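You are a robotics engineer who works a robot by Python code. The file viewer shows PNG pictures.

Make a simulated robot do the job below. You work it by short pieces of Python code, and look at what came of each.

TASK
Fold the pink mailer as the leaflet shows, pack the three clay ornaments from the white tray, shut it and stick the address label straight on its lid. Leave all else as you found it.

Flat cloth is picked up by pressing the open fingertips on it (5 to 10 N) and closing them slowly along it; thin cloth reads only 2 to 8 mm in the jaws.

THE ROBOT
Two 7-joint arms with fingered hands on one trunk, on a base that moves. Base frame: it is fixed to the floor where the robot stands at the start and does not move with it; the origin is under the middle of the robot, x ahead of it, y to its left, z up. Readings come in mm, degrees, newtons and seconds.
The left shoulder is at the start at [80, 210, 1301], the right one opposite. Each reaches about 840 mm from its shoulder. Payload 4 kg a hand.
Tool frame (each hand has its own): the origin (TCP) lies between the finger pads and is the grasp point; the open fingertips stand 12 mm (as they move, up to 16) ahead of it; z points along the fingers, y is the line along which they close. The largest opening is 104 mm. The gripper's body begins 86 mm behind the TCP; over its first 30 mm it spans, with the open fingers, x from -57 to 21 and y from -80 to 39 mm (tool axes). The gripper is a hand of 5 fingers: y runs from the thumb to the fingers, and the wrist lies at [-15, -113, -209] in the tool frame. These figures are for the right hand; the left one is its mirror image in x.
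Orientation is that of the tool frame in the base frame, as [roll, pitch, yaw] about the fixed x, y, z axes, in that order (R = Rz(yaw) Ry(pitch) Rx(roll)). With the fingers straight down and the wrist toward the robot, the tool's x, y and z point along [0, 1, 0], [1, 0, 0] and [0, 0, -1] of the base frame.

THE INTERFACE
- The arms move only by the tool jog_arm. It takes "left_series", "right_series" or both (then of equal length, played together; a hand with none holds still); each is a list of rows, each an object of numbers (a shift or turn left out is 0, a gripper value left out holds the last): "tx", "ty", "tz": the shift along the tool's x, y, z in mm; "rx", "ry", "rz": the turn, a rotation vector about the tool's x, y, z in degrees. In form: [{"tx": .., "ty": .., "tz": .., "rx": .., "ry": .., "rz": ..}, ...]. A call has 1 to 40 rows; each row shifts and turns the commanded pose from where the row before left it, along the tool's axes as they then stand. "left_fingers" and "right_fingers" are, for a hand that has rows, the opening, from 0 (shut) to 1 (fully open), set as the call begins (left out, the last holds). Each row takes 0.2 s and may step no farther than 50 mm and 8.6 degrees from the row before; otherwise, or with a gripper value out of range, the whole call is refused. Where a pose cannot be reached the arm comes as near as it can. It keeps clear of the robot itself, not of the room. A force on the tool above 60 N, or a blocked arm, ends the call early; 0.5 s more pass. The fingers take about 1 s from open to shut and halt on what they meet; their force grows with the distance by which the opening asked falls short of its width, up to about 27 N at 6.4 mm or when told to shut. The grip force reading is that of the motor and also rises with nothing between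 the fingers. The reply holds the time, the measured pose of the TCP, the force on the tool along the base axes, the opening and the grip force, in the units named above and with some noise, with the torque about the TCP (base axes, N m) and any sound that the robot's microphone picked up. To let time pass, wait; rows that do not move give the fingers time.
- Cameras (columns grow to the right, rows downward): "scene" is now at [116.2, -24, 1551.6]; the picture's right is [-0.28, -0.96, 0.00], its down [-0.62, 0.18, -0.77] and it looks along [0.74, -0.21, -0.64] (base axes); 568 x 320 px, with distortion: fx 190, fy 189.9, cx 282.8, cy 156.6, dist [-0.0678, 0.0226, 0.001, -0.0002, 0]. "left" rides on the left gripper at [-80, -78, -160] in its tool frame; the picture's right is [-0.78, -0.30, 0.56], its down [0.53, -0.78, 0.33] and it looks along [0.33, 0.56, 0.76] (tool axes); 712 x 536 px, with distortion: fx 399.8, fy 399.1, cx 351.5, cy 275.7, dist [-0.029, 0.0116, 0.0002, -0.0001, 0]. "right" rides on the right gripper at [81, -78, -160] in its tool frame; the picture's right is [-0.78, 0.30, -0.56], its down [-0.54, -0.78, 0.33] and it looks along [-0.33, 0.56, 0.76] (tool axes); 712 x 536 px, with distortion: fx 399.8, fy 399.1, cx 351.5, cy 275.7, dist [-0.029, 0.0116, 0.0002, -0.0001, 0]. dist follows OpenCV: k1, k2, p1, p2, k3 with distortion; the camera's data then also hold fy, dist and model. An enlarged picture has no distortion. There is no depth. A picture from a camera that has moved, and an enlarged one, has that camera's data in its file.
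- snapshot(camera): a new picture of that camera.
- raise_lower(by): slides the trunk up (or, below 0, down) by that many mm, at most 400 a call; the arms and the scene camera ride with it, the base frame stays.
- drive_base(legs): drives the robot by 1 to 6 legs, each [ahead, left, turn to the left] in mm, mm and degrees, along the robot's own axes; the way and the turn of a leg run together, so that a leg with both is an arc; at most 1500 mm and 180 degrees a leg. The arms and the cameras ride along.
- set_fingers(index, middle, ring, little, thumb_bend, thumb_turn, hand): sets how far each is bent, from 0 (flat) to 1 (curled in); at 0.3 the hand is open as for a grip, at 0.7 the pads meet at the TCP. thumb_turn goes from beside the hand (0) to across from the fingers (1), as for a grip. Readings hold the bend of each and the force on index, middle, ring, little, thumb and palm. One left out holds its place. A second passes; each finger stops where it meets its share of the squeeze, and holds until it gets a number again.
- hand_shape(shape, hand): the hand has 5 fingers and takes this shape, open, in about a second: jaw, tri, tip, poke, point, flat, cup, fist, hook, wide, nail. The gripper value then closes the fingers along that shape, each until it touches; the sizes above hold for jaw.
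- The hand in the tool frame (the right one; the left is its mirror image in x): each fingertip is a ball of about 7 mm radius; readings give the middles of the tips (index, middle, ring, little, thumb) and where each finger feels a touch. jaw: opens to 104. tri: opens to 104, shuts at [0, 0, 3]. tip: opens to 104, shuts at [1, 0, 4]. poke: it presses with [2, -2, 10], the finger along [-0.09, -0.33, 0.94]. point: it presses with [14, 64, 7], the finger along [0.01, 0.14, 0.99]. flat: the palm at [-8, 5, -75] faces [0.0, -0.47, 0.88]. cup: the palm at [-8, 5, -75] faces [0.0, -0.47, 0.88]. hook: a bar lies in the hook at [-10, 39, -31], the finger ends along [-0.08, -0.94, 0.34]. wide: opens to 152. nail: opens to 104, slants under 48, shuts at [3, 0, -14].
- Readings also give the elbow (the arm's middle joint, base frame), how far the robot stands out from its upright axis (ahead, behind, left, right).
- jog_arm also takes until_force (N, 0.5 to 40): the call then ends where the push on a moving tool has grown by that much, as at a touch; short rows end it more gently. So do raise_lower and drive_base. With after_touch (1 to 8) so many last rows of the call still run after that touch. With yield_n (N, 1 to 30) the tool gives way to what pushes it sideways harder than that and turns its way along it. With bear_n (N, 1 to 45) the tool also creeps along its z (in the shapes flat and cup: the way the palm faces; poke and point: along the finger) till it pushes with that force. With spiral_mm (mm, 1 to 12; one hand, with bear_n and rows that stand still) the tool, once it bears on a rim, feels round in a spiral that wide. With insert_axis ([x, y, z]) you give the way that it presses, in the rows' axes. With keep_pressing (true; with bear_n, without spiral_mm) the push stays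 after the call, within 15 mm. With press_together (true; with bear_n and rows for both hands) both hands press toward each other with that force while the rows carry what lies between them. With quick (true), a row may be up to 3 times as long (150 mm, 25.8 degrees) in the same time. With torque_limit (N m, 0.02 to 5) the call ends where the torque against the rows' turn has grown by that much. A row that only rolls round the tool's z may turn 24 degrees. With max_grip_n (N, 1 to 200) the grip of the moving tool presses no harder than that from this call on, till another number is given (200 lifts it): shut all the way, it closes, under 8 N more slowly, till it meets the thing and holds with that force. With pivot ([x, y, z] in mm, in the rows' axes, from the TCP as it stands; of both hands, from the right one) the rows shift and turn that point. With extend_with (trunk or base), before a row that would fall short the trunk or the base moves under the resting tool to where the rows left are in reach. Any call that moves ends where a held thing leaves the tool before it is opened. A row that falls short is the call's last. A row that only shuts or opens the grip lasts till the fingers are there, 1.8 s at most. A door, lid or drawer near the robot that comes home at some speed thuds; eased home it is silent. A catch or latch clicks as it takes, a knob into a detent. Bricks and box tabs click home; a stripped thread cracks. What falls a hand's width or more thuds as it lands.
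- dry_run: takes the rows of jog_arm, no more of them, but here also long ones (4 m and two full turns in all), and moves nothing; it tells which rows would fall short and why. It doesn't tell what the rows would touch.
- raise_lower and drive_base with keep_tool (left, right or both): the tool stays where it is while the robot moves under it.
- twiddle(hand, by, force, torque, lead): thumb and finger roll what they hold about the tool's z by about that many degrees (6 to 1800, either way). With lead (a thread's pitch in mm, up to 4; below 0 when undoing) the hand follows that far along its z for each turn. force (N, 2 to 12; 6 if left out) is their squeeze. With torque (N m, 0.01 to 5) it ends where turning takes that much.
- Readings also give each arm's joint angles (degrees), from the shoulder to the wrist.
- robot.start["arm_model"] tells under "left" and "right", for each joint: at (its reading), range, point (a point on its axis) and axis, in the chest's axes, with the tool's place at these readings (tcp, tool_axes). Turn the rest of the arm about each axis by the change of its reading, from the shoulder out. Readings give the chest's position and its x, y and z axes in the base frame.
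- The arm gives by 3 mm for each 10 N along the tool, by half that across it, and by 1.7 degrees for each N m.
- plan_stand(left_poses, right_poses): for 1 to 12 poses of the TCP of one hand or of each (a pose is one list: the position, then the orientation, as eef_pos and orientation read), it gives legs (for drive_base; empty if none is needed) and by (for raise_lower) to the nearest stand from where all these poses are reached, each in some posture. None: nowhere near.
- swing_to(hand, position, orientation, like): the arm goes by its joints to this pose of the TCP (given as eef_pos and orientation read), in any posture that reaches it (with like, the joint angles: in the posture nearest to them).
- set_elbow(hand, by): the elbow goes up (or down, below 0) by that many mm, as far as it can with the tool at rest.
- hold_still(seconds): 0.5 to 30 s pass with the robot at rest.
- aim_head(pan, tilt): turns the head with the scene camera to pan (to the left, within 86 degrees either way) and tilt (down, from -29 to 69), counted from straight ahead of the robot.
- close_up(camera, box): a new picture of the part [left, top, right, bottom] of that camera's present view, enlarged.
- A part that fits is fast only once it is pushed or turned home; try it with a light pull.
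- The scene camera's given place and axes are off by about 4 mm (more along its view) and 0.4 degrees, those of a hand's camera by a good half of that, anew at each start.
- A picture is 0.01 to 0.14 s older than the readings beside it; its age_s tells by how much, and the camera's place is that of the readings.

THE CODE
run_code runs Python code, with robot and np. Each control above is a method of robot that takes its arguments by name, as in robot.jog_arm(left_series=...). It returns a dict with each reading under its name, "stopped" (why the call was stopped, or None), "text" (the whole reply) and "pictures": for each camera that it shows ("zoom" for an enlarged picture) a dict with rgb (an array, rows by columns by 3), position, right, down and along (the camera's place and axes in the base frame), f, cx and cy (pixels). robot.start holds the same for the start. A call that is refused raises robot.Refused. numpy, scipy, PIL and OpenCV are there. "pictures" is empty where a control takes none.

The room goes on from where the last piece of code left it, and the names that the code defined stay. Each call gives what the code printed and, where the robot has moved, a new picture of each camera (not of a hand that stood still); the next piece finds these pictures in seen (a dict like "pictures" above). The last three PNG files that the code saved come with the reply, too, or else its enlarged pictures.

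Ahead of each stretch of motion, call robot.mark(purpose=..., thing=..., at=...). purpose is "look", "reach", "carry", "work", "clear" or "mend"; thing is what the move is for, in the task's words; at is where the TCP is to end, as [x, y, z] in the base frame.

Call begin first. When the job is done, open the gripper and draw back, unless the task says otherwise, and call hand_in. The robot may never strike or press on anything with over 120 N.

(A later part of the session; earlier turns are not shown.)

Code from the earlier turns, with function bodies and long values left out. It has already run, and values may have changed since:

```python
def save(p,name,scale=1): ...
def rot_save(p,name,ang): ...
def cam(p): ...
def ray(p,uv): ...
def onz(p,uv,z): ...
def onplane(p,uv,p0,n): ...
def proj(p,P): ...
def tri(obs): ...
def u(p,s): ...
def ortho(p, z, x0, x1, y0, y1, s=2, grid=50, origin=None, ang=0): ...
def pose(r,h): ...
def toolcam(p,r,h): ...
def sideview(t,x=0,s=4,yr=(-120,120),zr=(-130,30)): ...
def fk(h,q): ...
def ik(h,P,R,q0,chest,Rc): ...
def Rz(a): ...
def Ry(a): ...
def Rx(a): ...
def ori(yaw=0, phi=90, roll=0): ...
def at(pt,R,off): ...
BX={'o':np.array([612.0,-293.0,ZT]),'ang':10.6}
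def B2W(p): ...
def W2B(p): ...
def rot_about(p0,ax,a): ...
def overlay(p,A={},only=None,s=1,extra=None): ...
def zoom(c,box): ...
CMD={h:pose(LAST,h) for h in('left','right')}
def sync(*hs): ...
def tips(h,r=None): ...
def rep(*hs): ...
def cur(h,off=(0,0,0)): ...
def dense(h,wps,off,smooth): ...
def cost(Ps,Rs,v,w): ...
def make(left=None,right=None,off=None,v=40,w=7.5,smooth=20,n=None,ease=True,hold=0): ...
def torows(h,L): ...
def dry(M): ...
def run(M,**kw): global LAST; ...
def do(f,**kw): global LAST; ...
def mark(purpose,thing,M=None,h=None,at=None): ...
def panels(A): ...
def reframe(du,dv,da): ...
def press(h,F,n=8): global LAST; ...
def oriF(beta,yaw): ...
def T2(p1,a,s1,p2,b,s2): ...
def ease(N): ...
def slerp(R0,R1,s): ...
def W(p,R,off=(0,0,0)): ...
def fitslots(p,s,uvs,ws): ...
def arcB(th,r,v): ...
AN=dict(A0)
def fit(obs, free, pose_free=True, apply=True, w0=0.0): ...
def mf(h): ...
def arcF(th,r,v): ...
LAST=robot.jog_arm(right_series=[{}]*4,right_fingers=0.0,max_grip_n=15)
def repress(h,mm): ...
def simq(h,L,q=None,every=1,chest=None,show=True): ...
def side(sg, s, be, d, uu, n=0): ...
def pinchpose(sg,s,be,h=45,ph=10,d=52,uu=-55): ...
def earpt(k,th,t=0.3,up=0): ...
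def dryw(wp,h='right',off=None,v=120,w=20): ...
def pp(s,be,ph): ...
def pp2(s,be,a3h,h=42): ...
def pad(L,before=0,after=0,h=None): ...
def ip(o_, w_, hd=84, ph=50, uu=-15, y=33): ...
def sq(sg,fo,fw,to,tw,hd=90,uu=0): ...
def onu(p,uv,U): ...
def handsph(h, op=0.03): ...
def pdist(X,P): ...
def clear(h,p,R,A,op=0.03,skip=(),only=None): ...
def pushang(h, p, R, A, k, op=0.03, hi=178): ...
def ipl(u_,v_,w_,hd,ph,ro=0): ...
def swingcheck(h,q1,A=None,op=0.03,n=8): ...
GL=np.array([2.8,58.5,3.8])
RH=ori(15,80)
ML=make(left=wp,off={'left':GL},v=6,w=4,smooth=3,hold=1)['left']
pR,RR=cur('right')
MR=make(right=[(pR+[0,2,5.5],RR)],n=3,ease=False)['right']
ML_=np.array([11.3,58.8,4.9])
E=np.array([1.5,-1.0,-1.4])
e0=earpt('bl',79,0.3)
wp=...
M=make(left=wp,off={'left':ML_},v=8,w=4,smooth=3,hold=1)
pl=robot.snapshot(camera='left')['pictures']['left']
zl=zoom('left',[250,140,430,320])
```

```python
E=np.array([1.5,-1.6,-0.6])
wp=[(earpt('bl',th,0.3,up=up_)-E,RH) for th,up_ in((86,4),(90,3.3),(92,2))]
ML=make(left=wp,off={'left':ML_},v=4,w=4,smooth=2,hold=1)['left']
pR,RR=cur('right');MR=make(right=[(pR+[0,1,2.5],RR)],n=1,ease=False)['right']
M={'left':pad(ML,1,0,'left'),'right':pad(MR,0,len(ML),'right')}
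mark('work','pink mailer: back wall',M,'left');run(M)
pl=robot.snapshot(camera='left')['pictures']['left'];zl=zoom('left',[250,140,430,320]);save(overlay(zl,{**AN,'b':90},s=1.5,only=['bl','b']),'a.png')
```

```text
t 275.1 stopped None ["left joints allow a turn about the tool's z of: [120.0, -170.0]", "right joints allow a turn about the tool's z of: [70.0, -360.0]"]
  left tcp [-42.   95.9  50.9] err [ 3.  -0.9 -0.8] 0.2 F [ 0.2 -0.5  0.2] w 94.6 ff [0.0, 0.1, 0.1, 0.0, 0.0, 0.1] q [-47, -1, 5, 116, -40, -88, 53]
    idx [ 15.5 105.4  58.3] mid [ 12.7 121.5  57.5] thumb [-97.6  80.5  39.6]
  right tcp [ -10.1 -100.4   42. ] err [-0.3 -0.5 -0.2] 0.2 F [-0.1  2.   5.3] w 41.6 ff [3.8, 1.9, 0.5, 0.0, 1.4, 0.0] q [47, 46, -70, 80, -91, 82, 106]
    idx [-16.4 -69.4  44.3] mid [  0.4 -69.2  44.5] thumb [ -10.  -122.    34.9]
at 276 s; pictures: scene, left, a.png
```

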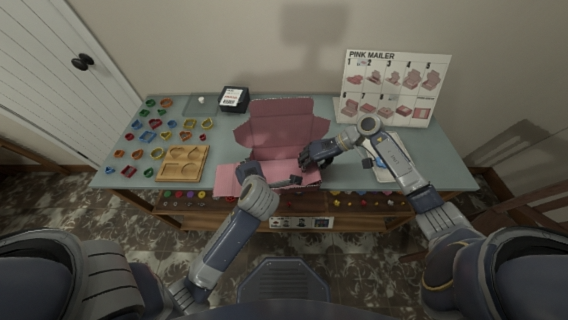

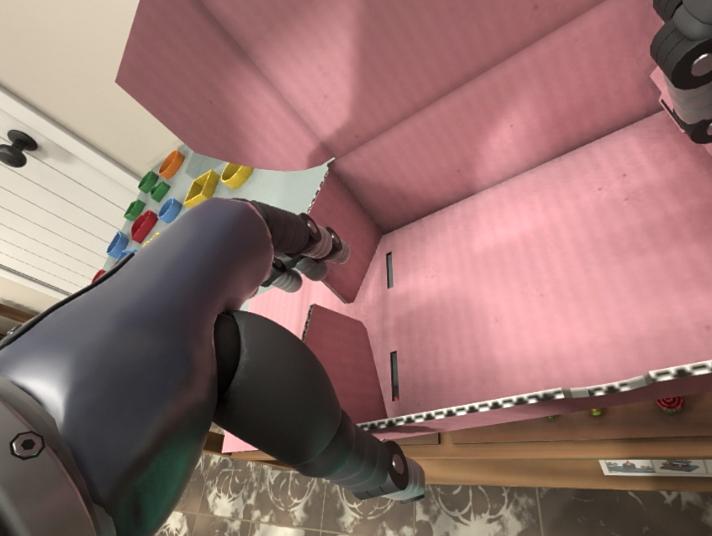

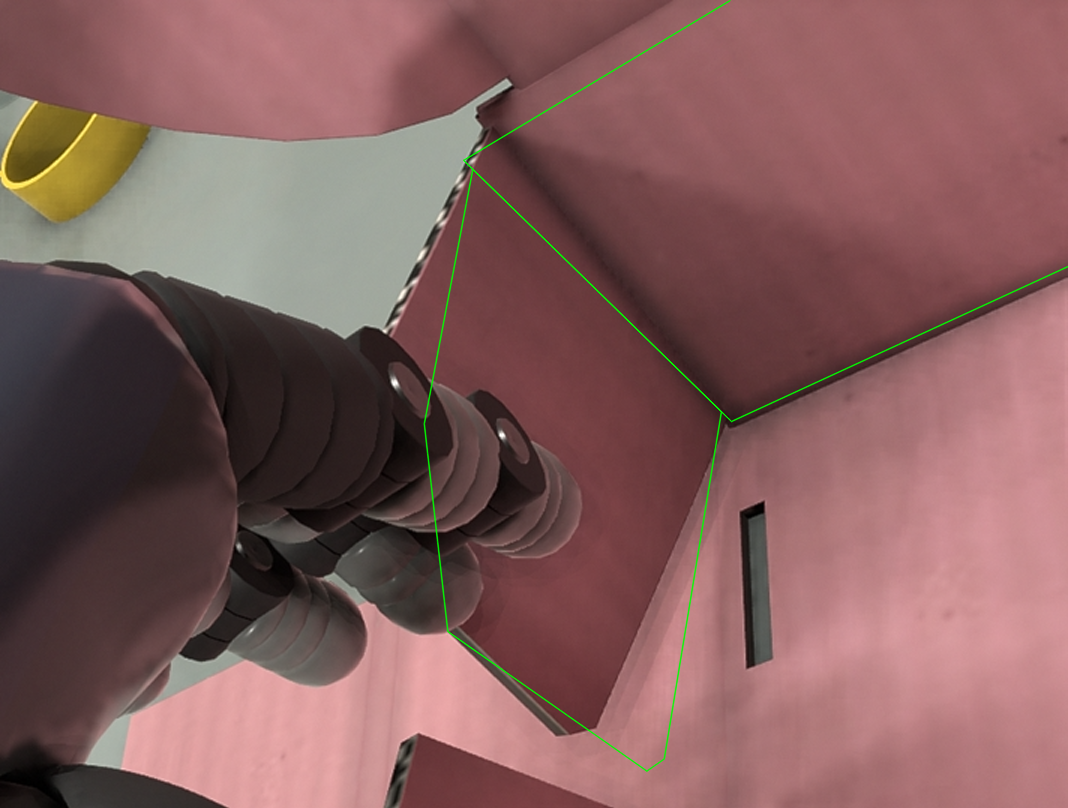

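```python
b=LAST['left_bend'];print(b,LAST['left_fingertips'])
mark('mend','pink mailer: back wall',at=CMD['left'][0])
do('set_fingers',hand='left',middle=round(b[1]+0.10,2),thumb_bend=0.15);rep('left');print(LAST['left_bend'],LAST['left_fingertips'])
pl=robot.snapshot(camera='left')['pictures']['left'];zl=zoom('left',[250,140,470,400]);save(overlay(zl,{**AN,'b':82},s=1.5,only=['bl','b','fl','slotl1','slotl-1']),'a.png')
```

```text
[0.31, 0.3, 0.3, 0.3, 0.35, 0.97] [[-5.5, 58.5, 2.7], [10.8, 59.7, 3.7], [26.6, 59.1, -0.3], [42.8, 57.3, -19.1], [-0.6, -58.7, 1.2]]
t 277.6 stopped None []
  left tcp [-42.1  96.   50.7] err [ 3.  -0.8 -1. ] 0.2 F [0.  0.1 0.1] w 115.2 ff [0.0, 0.1, 0.0, 0.0, 0.0, 0.0] q [-47, -1, 5, 116, -40, -88, 53]
    idx [ 15.5 105.5  58.1] mid [  0.  119.   54.6] thumb [-110.5   78.9   43.5]
[0.31, 0.4, 0.3, 0.3, 0.05, 0.97] [[-5.5, 58.5, 2.7], [11.5, 46.6, 4.2], [26.6, 59.1, -0.3], [42.8, 57.3, -19.1], [1.0, -70.7, -5.0]]
at 278 s; pictures: scene, left, a.png
```

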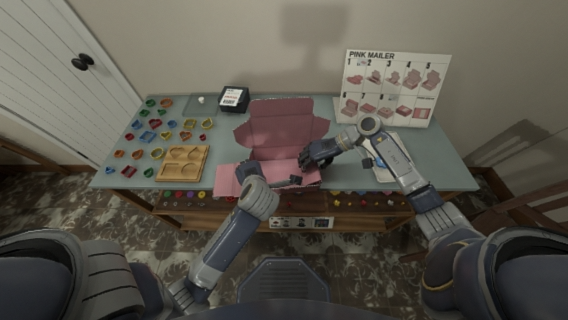

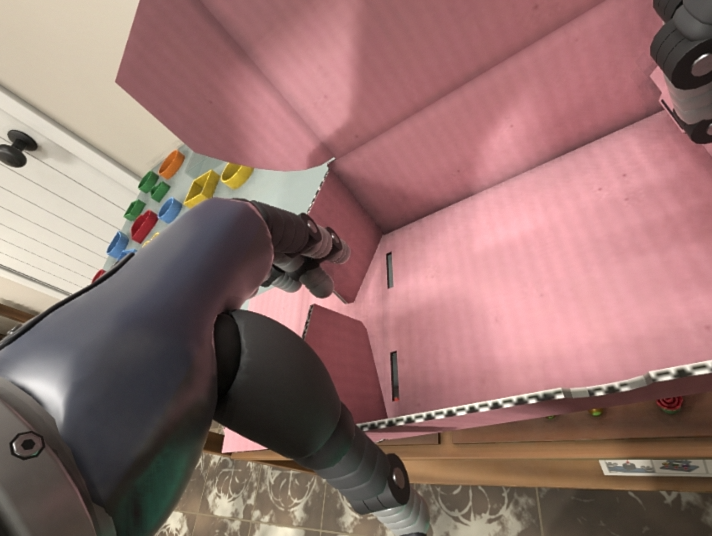

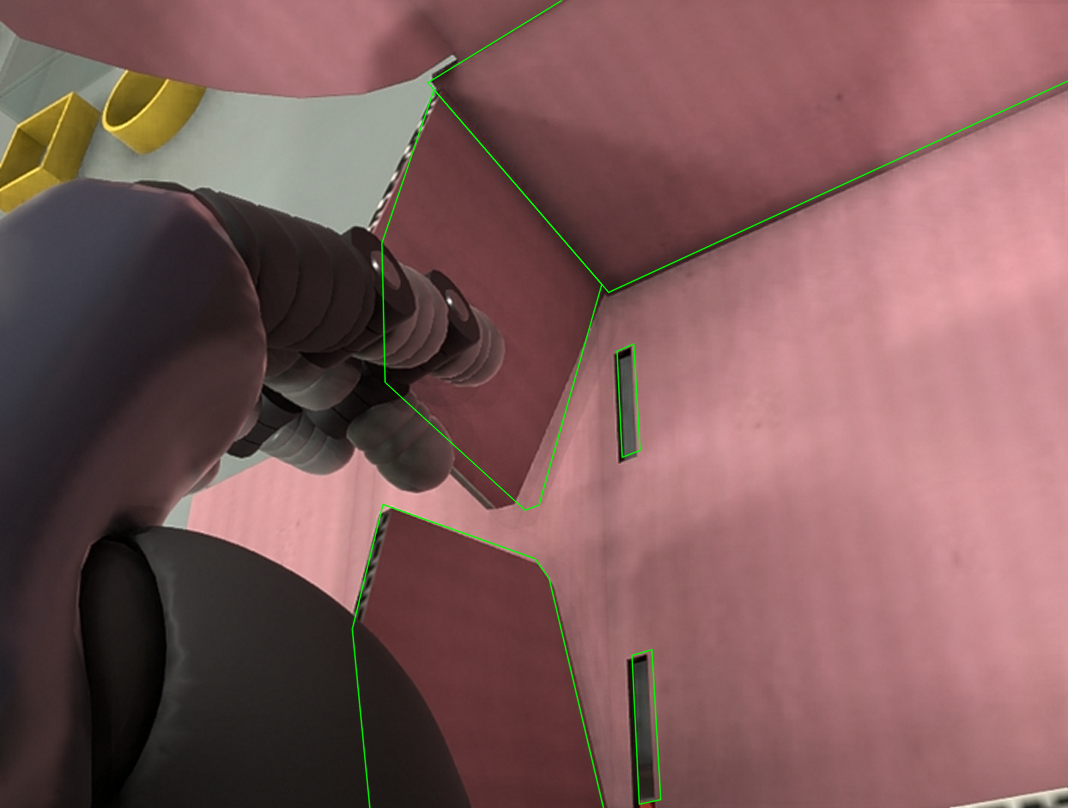

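```python
AN.update(bl=75.5,b=81)
GL=np.array([3,52.5,3.5]);E=np.array([2.2,-1.2,-0.7])
pg,_=cur('left',GL);print(pg);e0=earpt('bl',81,0.5)
wp=[(pg+[0,2,22],RH),(e0+[-6,0,15]-E,RH),(e0+[0,0,10]-E,RH)]+[(earpt('bl',th,0.5,up=up_)-E,RH) for th,up_ in((81,4.3),(86,3.5),(90,2.5),(92,1))]
ML=make(left=wp,off={'left':GL},v=7,w=4,smooth=3,hold=1)['left']
pR,RR=cur('right');MR=make(right=[(pR+[0,0.7,1.8],RR)],n=1,ease=False)['right']
M={'left':ML,'right':pad(MR,4,len(ML)-5,'right')}
mark('work','pink mailer: back wall',M,'left');run(M)
pl=robot.snapshot(camera='left')['pictures']['left'];zl=zoom('left',[250,140,470,400]);save(overlay(zl,{**AN,'b':90},s=1.5,only=['bl','b','fl','slotl1','slotl-1']),'a.png')
```

```text
[  4.7 113.2  57.4]
t 280.5 stopped None ["left joints allow a turn about the tool's z of: [120.0, -180.0]", "right joints allow a turn about the tool's z of: [70.0, -360.0]"]
  left tcp [-34.6 107.2  53.7] err [ 1.2 -0.7  0.3] 0.2 F [0.7 0.5 0. ] w 112.8 ff [0.0, 0.1, 0.1, 0.1, 0.0, 0.0] q [-45, -1, 6, 117, -38, -87, 50]
    idx [ 23.  116.8  61.1] mid [  7.1 129.6  57.5] thumb [-101.6   90.9   43.8]
  right tcp [ -10.3 -100.9   42.5] err [-0.5 -1.7 -1.5] 0.5 F [-1.   1.   2.9] w 42.4 ff [2.3, 1.9, 0.2, 0.1, 2.6, 0.0] q [47, 46, -70, 80, -92, 82, 106]
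    idx [-17.  -71.5  42.9] mid [  0.7 -71.   44.5] thumb [ -10.2 -124.7   36.1]
at 281 s; pictures: scene, left, a.png
```

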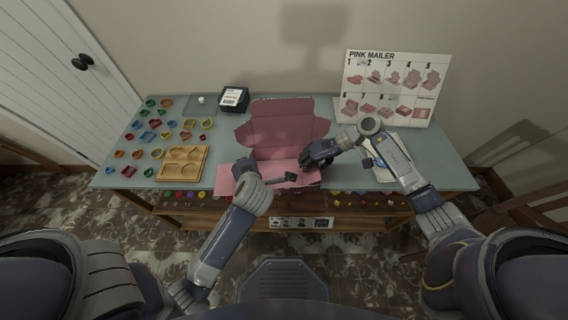

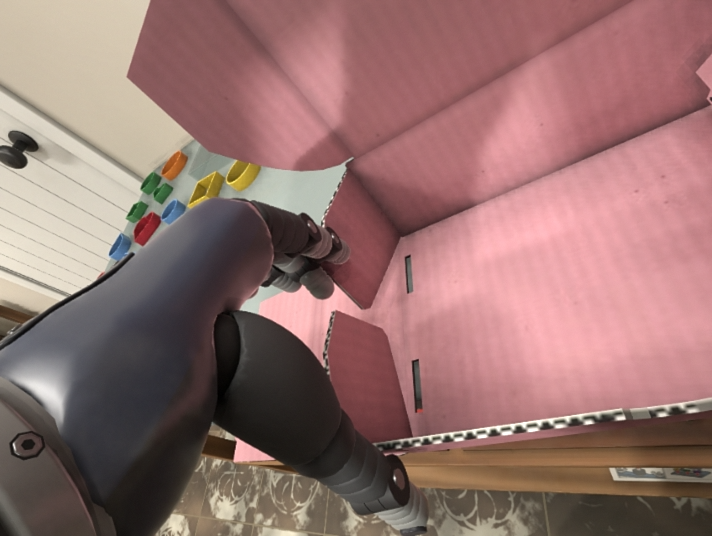

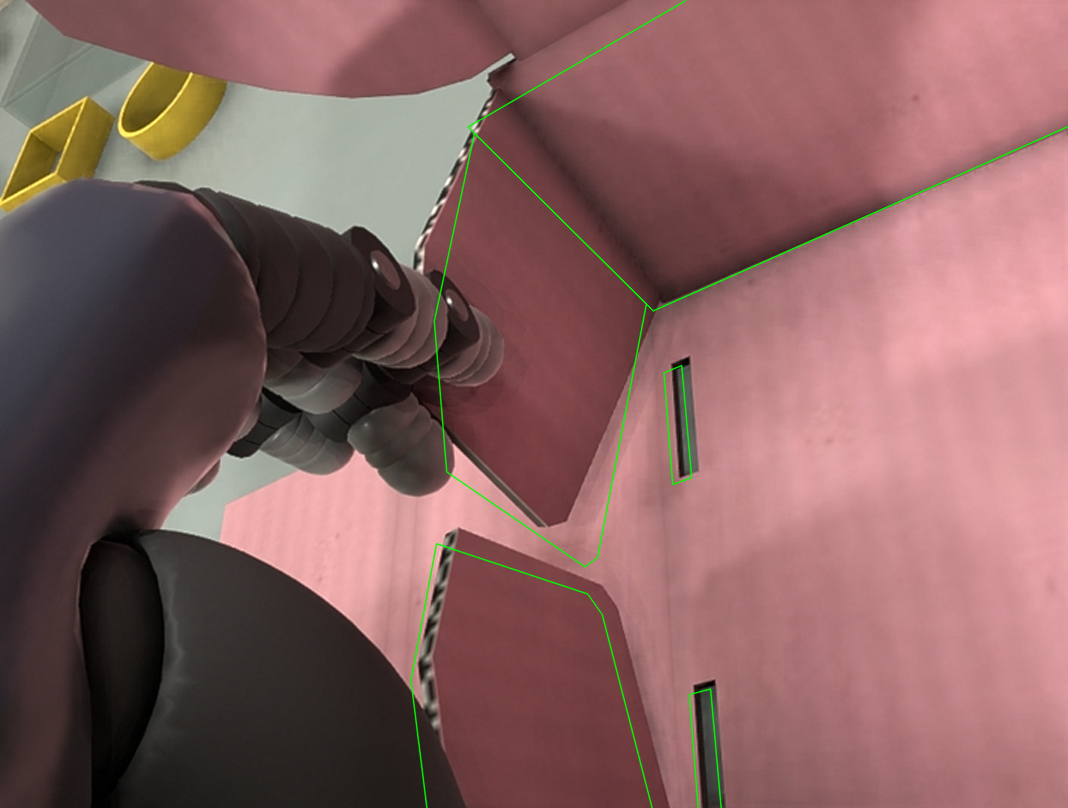

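```python
AN.update(bl=72,b=81)
RH=ori(11,80);pg,_=cur('left',GL)
e0=earpt('bl',81,0.7);print(e0)
ML=make(left=[(pg+[0,0,20],ori(14,80)),(e0+[-2,0,14]-E,RH)],off={'left':GL},n=5,smooth=6)['left']
pR,RR=cur('right');MR=make(right=[(pR+[0,5,1.5],RR)],n=2,ease=False)['right']
M={'left':ML,'right':pad(MR,0,len(ML)-2,'right')}
mark('mend','pink mailer: back wall',M,'left');run(M,right_fingers=0.45)
pl=robot.snapshot(camera='left')['pictures']['left'];zl=zoom('left',[250,160,470,420]);save(zl,'a.png',1.5);save(overlay(zl,AN,s=1.5,only=['bl','b','fl','slotl1','slotl-1']),'b.png')
```

```text
[ 34.3 124.8  68.5]
t 282.0 stopped None ["left joints allow a turn about the tool's z of: [110.0, -180.0]", "right joints allow a turn about the tool's z of: [60.0, -360.0]"]
  left tcp [-18.4 112.   76.6] err [ 2.3 -1.2 -0.9] 0.2 F [-0.4 -0.5  0.8] w 113.6 ff [0.0, 0.0, 0.0, 0.1, 0.4, 0.1] q [-42, 2, 9, 119, -34, -86, 40]
    idx [ 39.6 117.8  84.2] mid [ 24.6 131.6  80.6] thumb [-86.2  99.   66.2]
  right tcp [-10.1 -95.5  43.3] err [-0.3 -1.3 -2.2] 0.5 F [0.5 0.1 0.1] w 47.0 ff [1.0, 0.2, 0.0, 0.0, 0.6, 0.1] q [46, 46, -70, 80, -92, 82, 107]
    idx [-16.1 -63.4  45.1] mid [  1.4 -63.8  46. ] thumb [  -9.4 -121.7   36.6]
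at 282 s; pictures: scene, right, left, a.png, b.png
```

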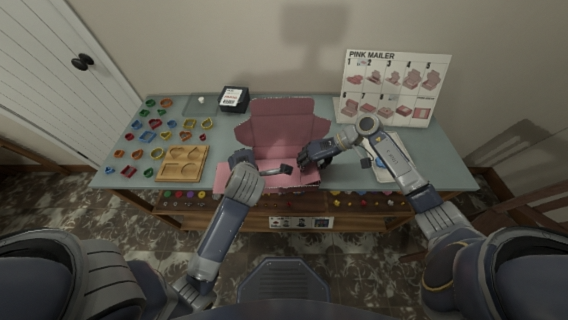

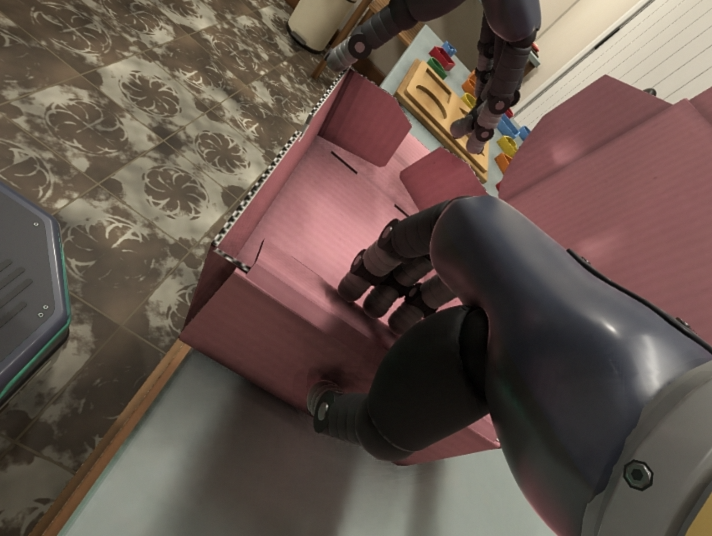

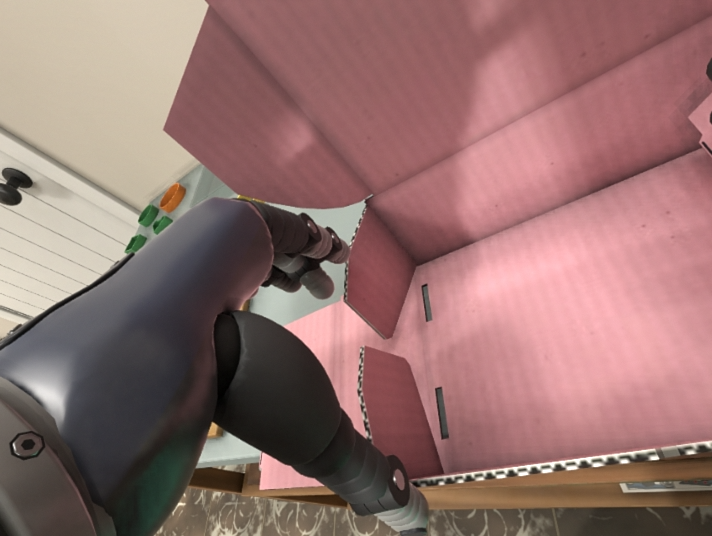

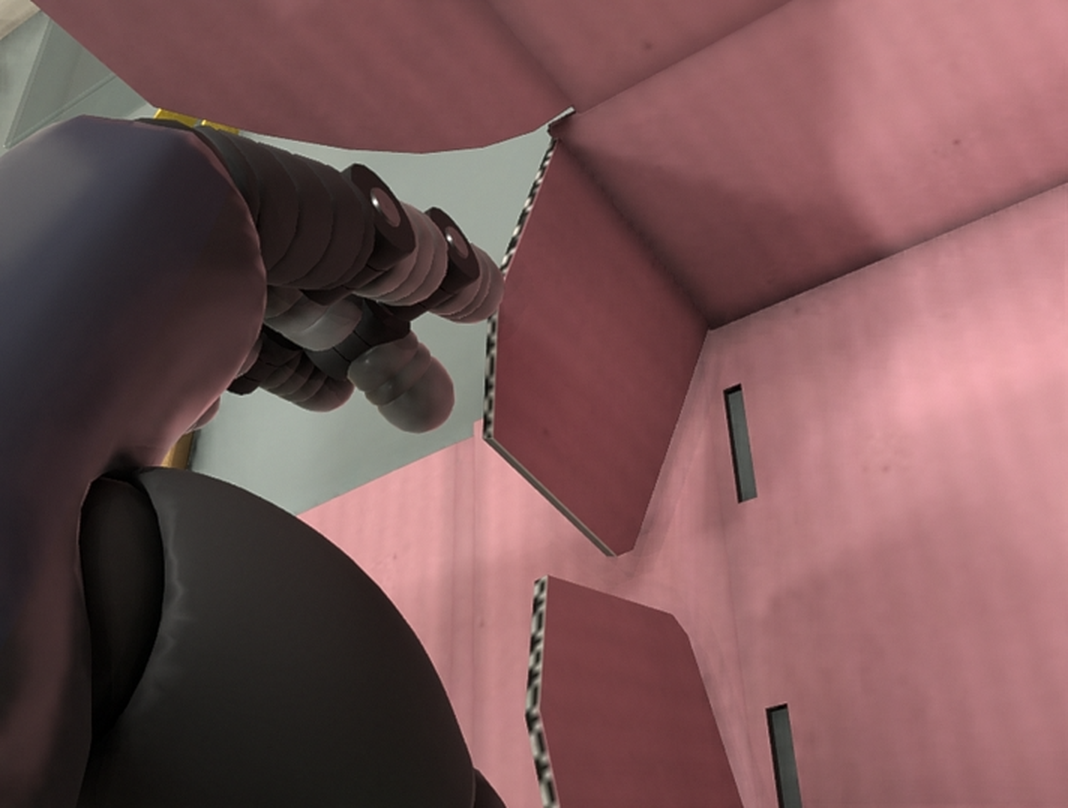

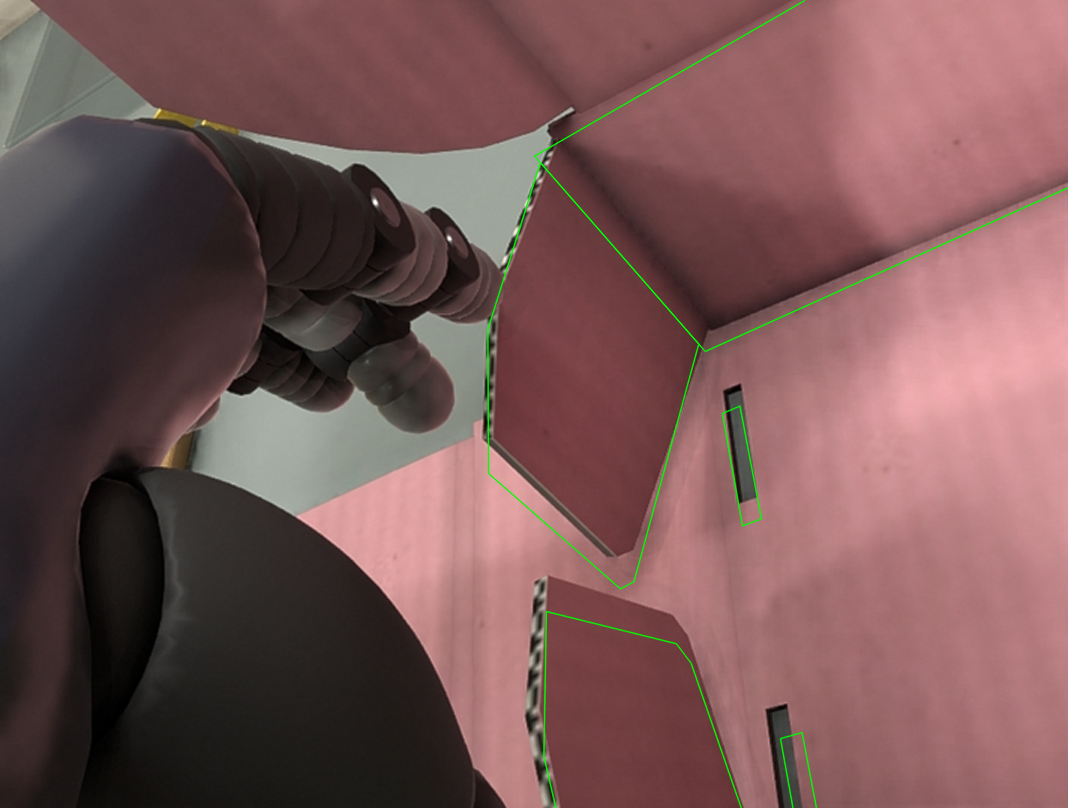

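```python
pr=seen['right']
obs=[(zl,1.5,'slotl1',0,(757,498)),(zl,1.5,'slotl1',1,(738,503)),(zl,1.5,'slotl1',2,(724,390)),(zl,1.5,'slotl1',3,(741,384)),(zl,1.5,'slotl-1',0,(787,704)),(zl,1.5,'bl',3,(488,437)),(zl,1.5,'bl',4,(493,312)),(zl,1.5,'bl',2,(614,554)),(zl,1.5,'fl',3,(542,578)),(zl,1.5,'fl',4,(533,713)),(zl,1.5,'b',2,(549,127)),(pl,1,'wl',5,(164,129)),(pr,1,'sr',0,(181,338)),(pr,1,'f',3,(214,243))]
fit(obs,['b','f','bl','fl','lid','wl']);rep();print(BX);P=panels(AN)['bl'];print(P)
t=tips('left');n=np.cross(P[1]-P[0],P[5]-P[0]);n/=np.linalg.norm(n);print('offsets from ear plane',(t-P[0])@n,n)
```

```text
pose [ 1.2  0.5 -2.4] {'b': 80.9, 'f': 78.6, 'bl': 71.7, 'fl': 84.1, 'lid': 11.1, 'wl': 0.2} res [0.8 0.6 0.3 0.5 0.6 0.9 2.4 1.1 0.3 0.5 1.  3.  0.6 0.3]
t 282.0 stopped None ["left joints allow a turn about the tool's z of: [110.0, -180.0]", "right joints allow a turn about the tool's z of: [60.0, -360.0]"]
  left tcp [-24.3 110.5  76.6] err [ 2.3 -1.1 -0.9] 0.2 F [-0.4 -0.5  0.8] w 113.6 ff [0.0, 0.0, 0.0, 0.1, 0.4, 0.1] q [-42, 2, 9, 119, -34, -86, 40]
    idx [ 33.4 118.8  84.2] mid [ 17.8 132.   80.6] thumb [-91.6  94.8  66.2]
  right tcp [ -7.3 -96.3  43.3] err [-0.3 -1.3 -2.2] 0.5 F [0.5 0.1 0.1] w 47.0 ff [1.0, 0.2, 0.0, 0.0, 0.6, 0.1] q [46, 46, -70, 80, -92, 82, 107]
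    idx [-14.7 -64.5  45.1] mid [  2.8 -64.2  46. ] thumb [  -5.5 -122.5   36.6]
{'o': array([ 532.7, -310.3,  823. ]), 'ang': np.float64(12.7549307144098)}
[[ 71.7 109.6   4.5]
 [ 12.5 129.4  14. ]
 [  9.8 130.5  18. ]
 [ 16.9 130.5  62.4]
 [ 42.1 122.7  71.1]
 [ 81.8 109.6  67.8]]
offsets from ear plane [ -7.1   0.8  20.1  30.3 -67.7] [ 0.3  0.9 -0. ]
at 282 s; pictures: none, as the robot has not moved
```

```python
E=np.array([2.3,-1.1,-0.9]);hd=13.4
e0=earpt('bl',81,0.58);print(e0)
wp=[(e0+[-1,0,13]-E,ori(hd,88)),(earpt('bl',81,0.58,up=5)-E,ori(hd,88)),(earpt('bl',86,0.58,up=3.5)-E,ori(hd,86))]
M=make(left=wp,off={'left':GL},v=4,w=4,smooth=2,hold=1)
mark('work','pink mailer: back wall',M);run(M);rep('right')
t=tips('left');print('offsets from ear plane',(t-P[0])@n)
pl=robot.snapshot(camera='left')['pictures']['left'];zl=zoom('left',[250,160,470,420]);save(overlay(zl,{**AN,'b':86},s=1.5,only=['bl','b','fl','slotl1','slotl-1']),'b.png')
```

```text
[ 31.4 126.   67.4]
t 284.0 stopped None ["left joints allow a turn about the tool's z of: [260.0, -180.0]"]
  left tcp [-27.4 110.2  66.8] err [ 1.1 -1.8 -0.8] 0.2 F [-1.3 -0.   0.8] w 113.4 ff [0.0, 0.6, 0.0, 0.0, 0.1, 0.0] q [-40, 5, 10, 117, -28, -90, 36]
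    idx [ 30.9 118.5  68. ] mid [ 15.  131.6  65.7] thumb [-94.2  95.1  63.7]
t 284.0 stopped None ["left joints allow a turn about the tool's z of: [260.0, -180.0]"]
  right tcp [ -7.4 -96.3  43.3] err [-0.4 -1.3 -2.2] 0.7 F [-0.2  0.7  0.9] w 45.4 ff [0.5, 0.8, 0.0, 0.0, 1.0, 0.0] q [46, 46, -70, 80, -92, 82, 107]
    idx [-15.2 -64.7  46.5] mid [  1.9 -64.5  45.7] thumb [  -5.8 -121.2   36.1]
offsets from ear plane [ -7.4   0.3  20.   31.3 -68.1]
at 284 s; pictures: scene, left, b.png
```

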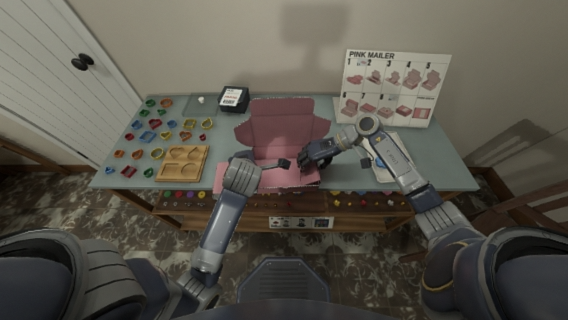

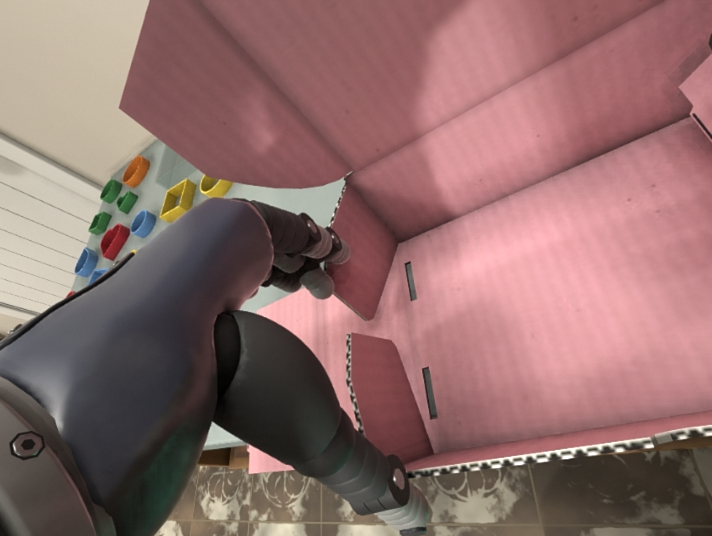

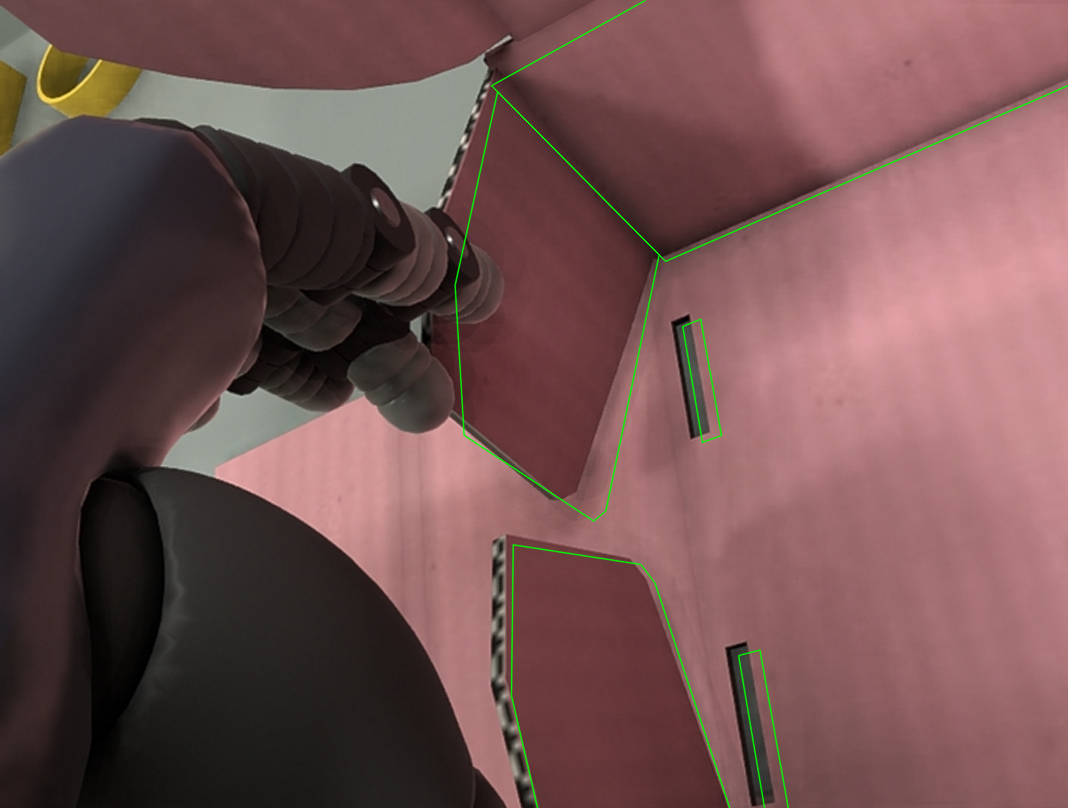

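```python
pr=robot.snapshot(camera='right')['pictures']['right'];zr=zoom('right',[380,60,540,220]);save(zr,'a.png',1.5);z3=zoom('left',[290,220,380,320]);save(z3,'b.png',1.5)
obs=[(zl,1.5,'slotl1',0,(710,433)),(zl,1.5,'slotl1',1,(692,437)),(zl,1.5,'slotl1',2,(672,321)),(zl,1.5,'slotl1',3,(689,315)),(zl,1.5,'slotl-1',0,(746,642)),(zl,1.5,'bl',1,(574,492)),(zl,1.5,'bl',2,(555,498)),(zl,1.5,'fl',3,(499,539)),(zl,1.5,'b',2,(485,57)),(pl,1,'wl',5,(120,105))]
fit(obs,['b','f','bl','fl','lid'],apply=False)
```

```text
pose [ 0.9  2.4 -0.5] {'b': 79.5, 'f': 78.3, 'bl': 70.2, 'fl': 84.2, 'lid': 13.0} res [0.4 0.2 0.4 0.5 0.3 0.6 0.5 0.  0.3 1.2]
at 284 s; pictures: a.png, b.png
```

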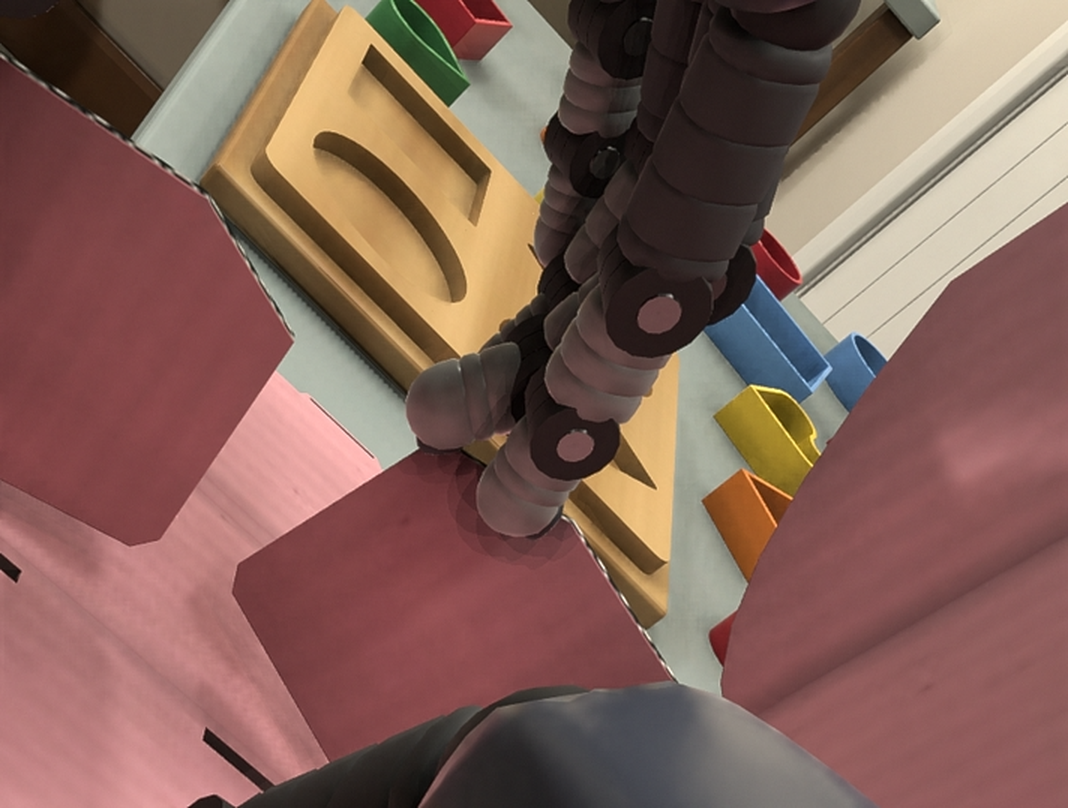

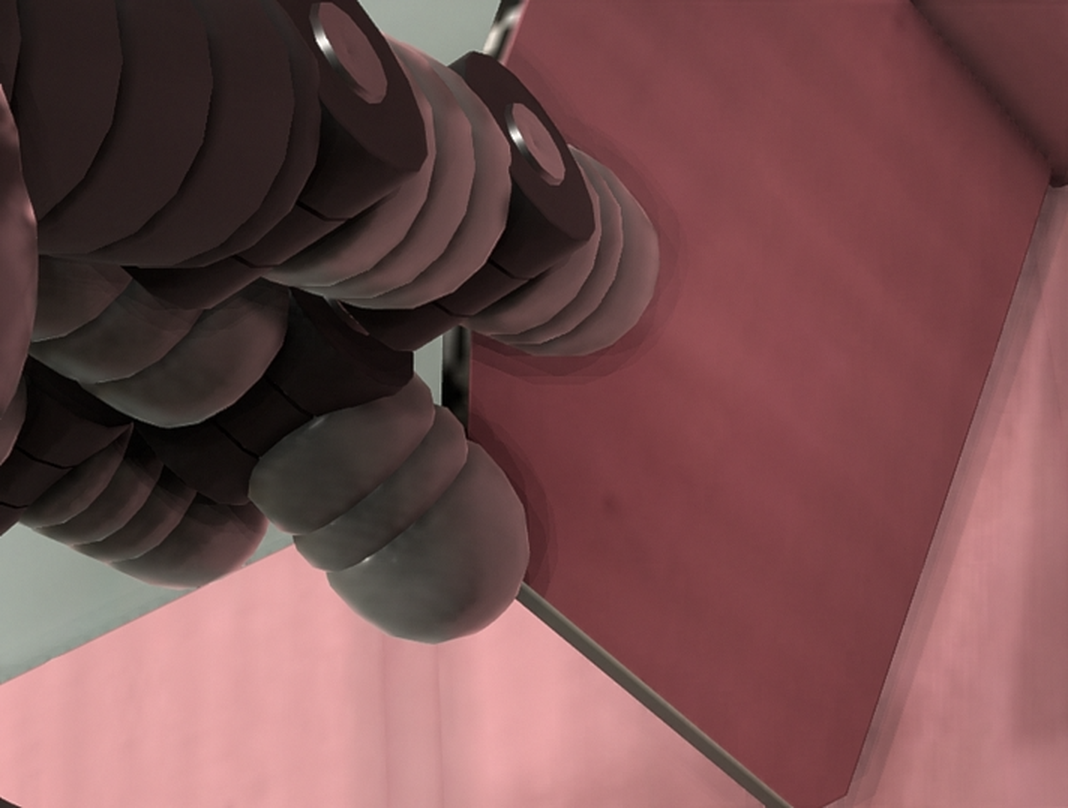

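```python
fit(obs,['b','f','bl','fl','lid']);P=panels(AN)['bl'];n=np.cross(P[1]-P[0],P[5]-P[0]);n/=np.linalg.norm(n)
t=tips('left');print(t[:2],(t-P[0])@n,P[3],P[4])
E=W2B(pose(LAST,'left')[0])-cur('left')[0];MT=np.array(LAST['left_fingertips'][1]);hd=np.degrees(np.arctan2(cur('left')[1][1,1],cur('left')[1][0,1]));print(hd)
e0=earpt('bl',AN['b'],0.45)+3.2*n
pm,_=cur('left',MT)
wp=[(pm+[1,0,9],ori(hd,90)),(e0+[0,0,11]-E,ori(hd,92)),(e0+[0,0,6.5]-E,ori(hd,92))]
M=make(left=wp,off={'left':MT},v=6,w=4,smooth=3)
mark('mend','pink mailer: back wall',M);run(M);t=tips('left');print((t-P[0])@n)
p_,R_=cur('left')
M=make(left=[(p_,R_)],n=4,ease=False);mark('work','pink mailer: back wall',M);run(M,bear_n=2.5);rep('right')
pl=robot.snapshot(camera='left')['pictures']['left'];zl=zoom('left',[250,160,470,420]);save(overlay(zl,AN,s=1.5,only=['bl','b','fl','slotl1','slotl-1']),'b.png');zr=zoom('right',[380,60,540,220]);save(zr,'a.png',1.5)
```

```text
pose [ 0.9  2.4 -0.5] {'b': 79.5, 'f': 78.3, 'bl': 70.2, 'fl': 84.2, 'lid': 13.0} res [0.4 0.2 0.4 0.5 0.3 0.6 0.5 0.  0.3 1.2]
[[ 29.  116.3  68. ]
 [ 13.  129.3  65.7]] [-11.9  -4.8  14.9  25.6 -76.1] [ 18.9 132.1  63.6] [ 44.1 123.8  71.8]
13.870828912033364
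t 285.9 stopped None ["left joints allow a turn about the tool's z of: [240.0, -170.0]"]
  left tcp [-10.1 111.6  80.7] err [1.5 0.1 0.5] 0.2 F [ 0.7 -0.2  0.2] w 113.3 ff [0.0, 0.1, 0.0, 0.1, 0.0, 0.0] q [-36, 14, 13, 113, -24, -97, 28]
    idx [ 47.9 120.3  75.8] mid [ 31.8 133.3  74.9] thumb [-76.8  96.1  84.6]
[ -2.3   4.7  24.7  36.4 -67. ]
t 287.2 stopped None ["left joints allow a turn about the tool's z of: [240.0, -170.0]"]
  left tcp [-10.5 110.1  77.7] err [0. 0. 0.] 0.0 F [-0.5  0.6  2.1] w 113.5 ff [0.3, 2.5, 0.0, 0.0, 0.0, 0.0] q [-36, 14, 13, 113, -24, -97, 29]
    idx [ 47.5 118.8  73.1] mid [ 31.1 131.   72.2] thumb [-77.2  94.5  81.3]
t 287.2 stopped None ["left joints allow a turn about the tool's z of: [240.0, -170.0]"]
  right tcp [ -7.6 -99.   43.4] err [-0.5 -1.4 -2.1] 0.7 F [-0.1  0.7  0.8] w 43.1 ff [1.2, 0.7, 0.0, 0.1, 1.0, 0.0] q [46, 46, -70, 80, -92, 82, 107]
    idx [-15.8 -68.9  45.1] mid [  2.8 -69.   45.4] thumb [  -5.9 -123.8   36.2]
at 288 s; pictures: scene, left, b.png, a.png
```

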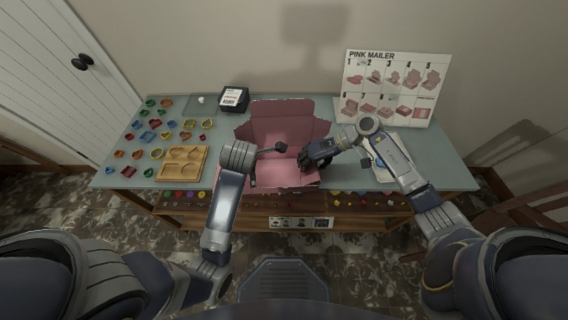

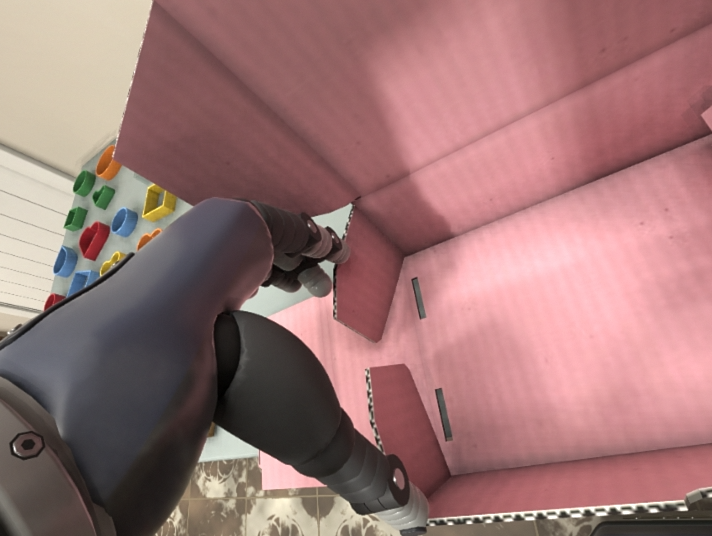

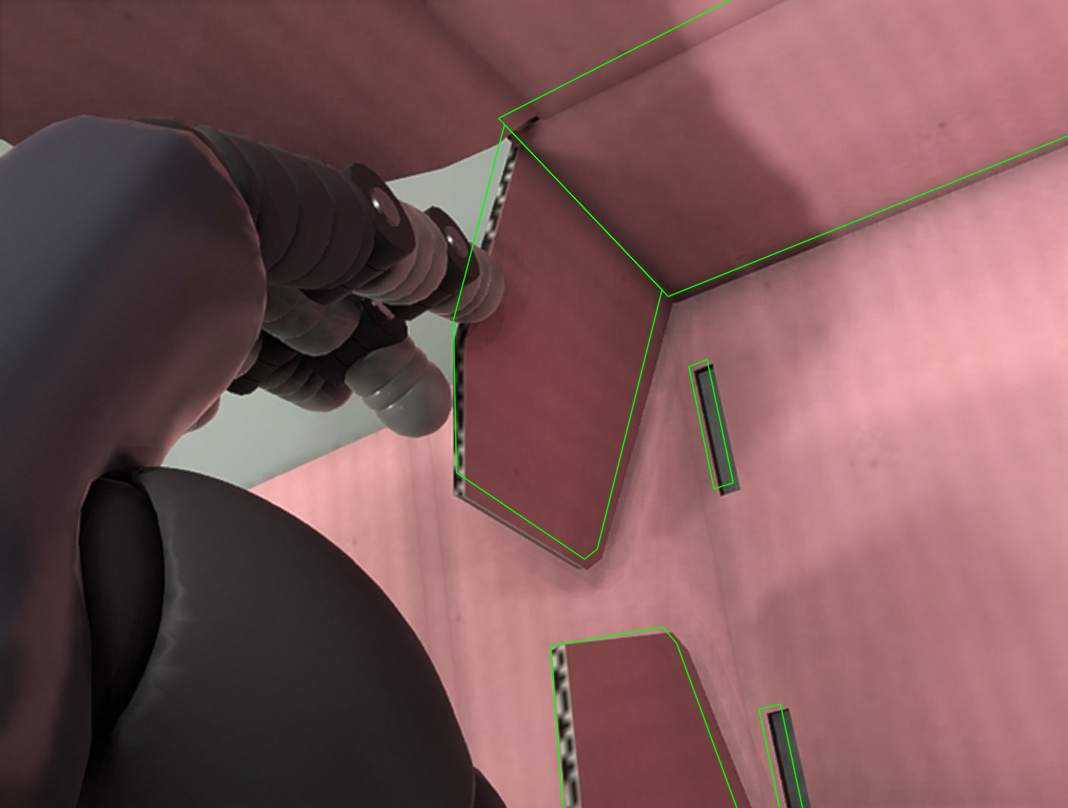

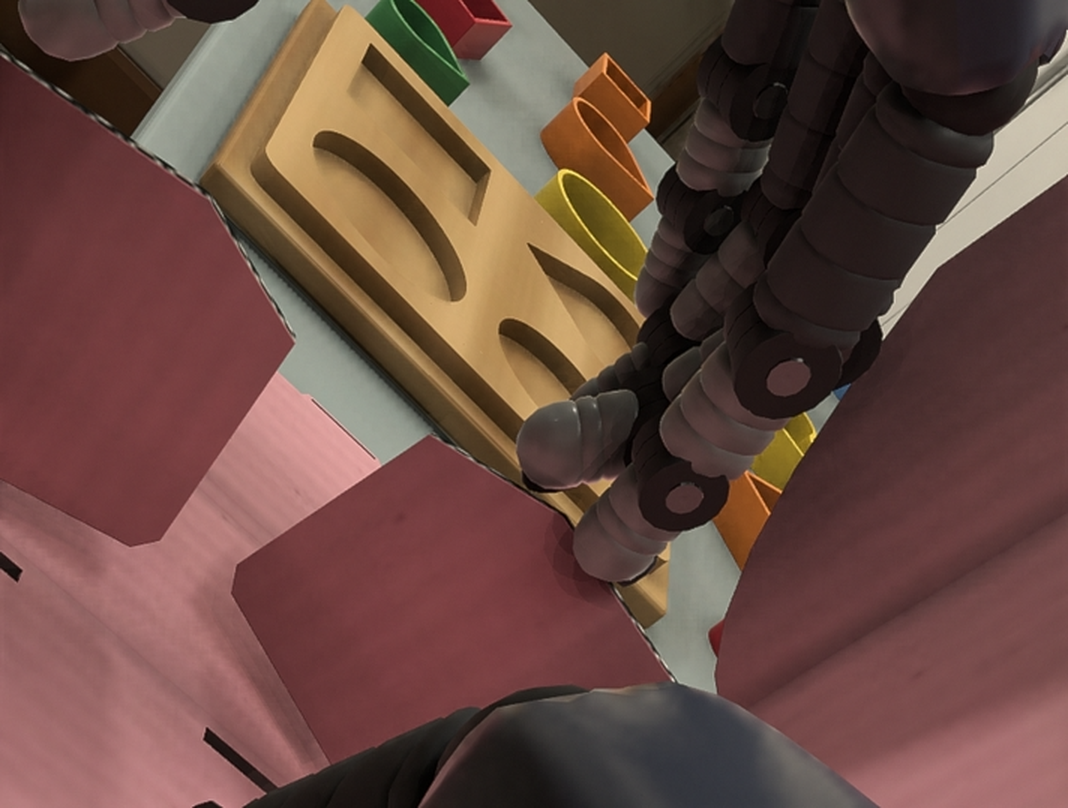

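```python
pm,Rm=cur('left',MT);print(pm)
M=make(left=[(pm+[-13,0,0],ori(11,94))],off={'left':MT},n=7,smooth=0,ease=False,hold=1)
mark('work','pink mailer: back wall',M);run(M,bear_n=3.5);rep('right')
pl=robot.snapshot(camera='left')['pictures']['left'];zl=zoom('left',[250,160,470,420]);save(overlay(zl,{**AN,'b':90},s=1.5,only=['bl','b','fl','slotl1','slotl-1']),'b.png');zr=zoom('right',[300,20,540,220]);save(zr,'a.png',1.5)
```

```text
[ 31.3 131.8  72.1]
t 290.0 stopped None ["left joints allow a turn about the tool's z of: [240.0, -180.0]"]
  left tcp [-24.9 113.   74.1] err [0. 0. 0.] 0.0 F [0.1 0.1 1.6] w 114.1 ff [1.6, 0.0, 0.0, 0.1, 0.0, 0.0] q [-36, 12, 14, 115, -21, -98, 26]
    idx [ 35.9 118.9  67.9] mid [ 17.1 133.3  67.1] thumb [-92.2 100.8  80.3]
t 290.0 stopped None ["left joints allow a turn about the tool's z of: [240.0, -180.0]"]
  right tcp [ -7.5 -98.9  43.3] err [-0.4 -1.4 -2.2] 0.7 F [-1.2  0.2  1. ] w 44.6 ff [0.7, 0.3, 0.1, 0.0, 1.0, 0.1] q [46, 46, -70, 80, -92, 82, 107]
    idx [-15.7 -68.8  45. ] mid [  2.2 -68.2  46.5] thumb [  -5.8 -123.8   36.1]
at 290 s; pictures: scene, left, b.png, a.png
```

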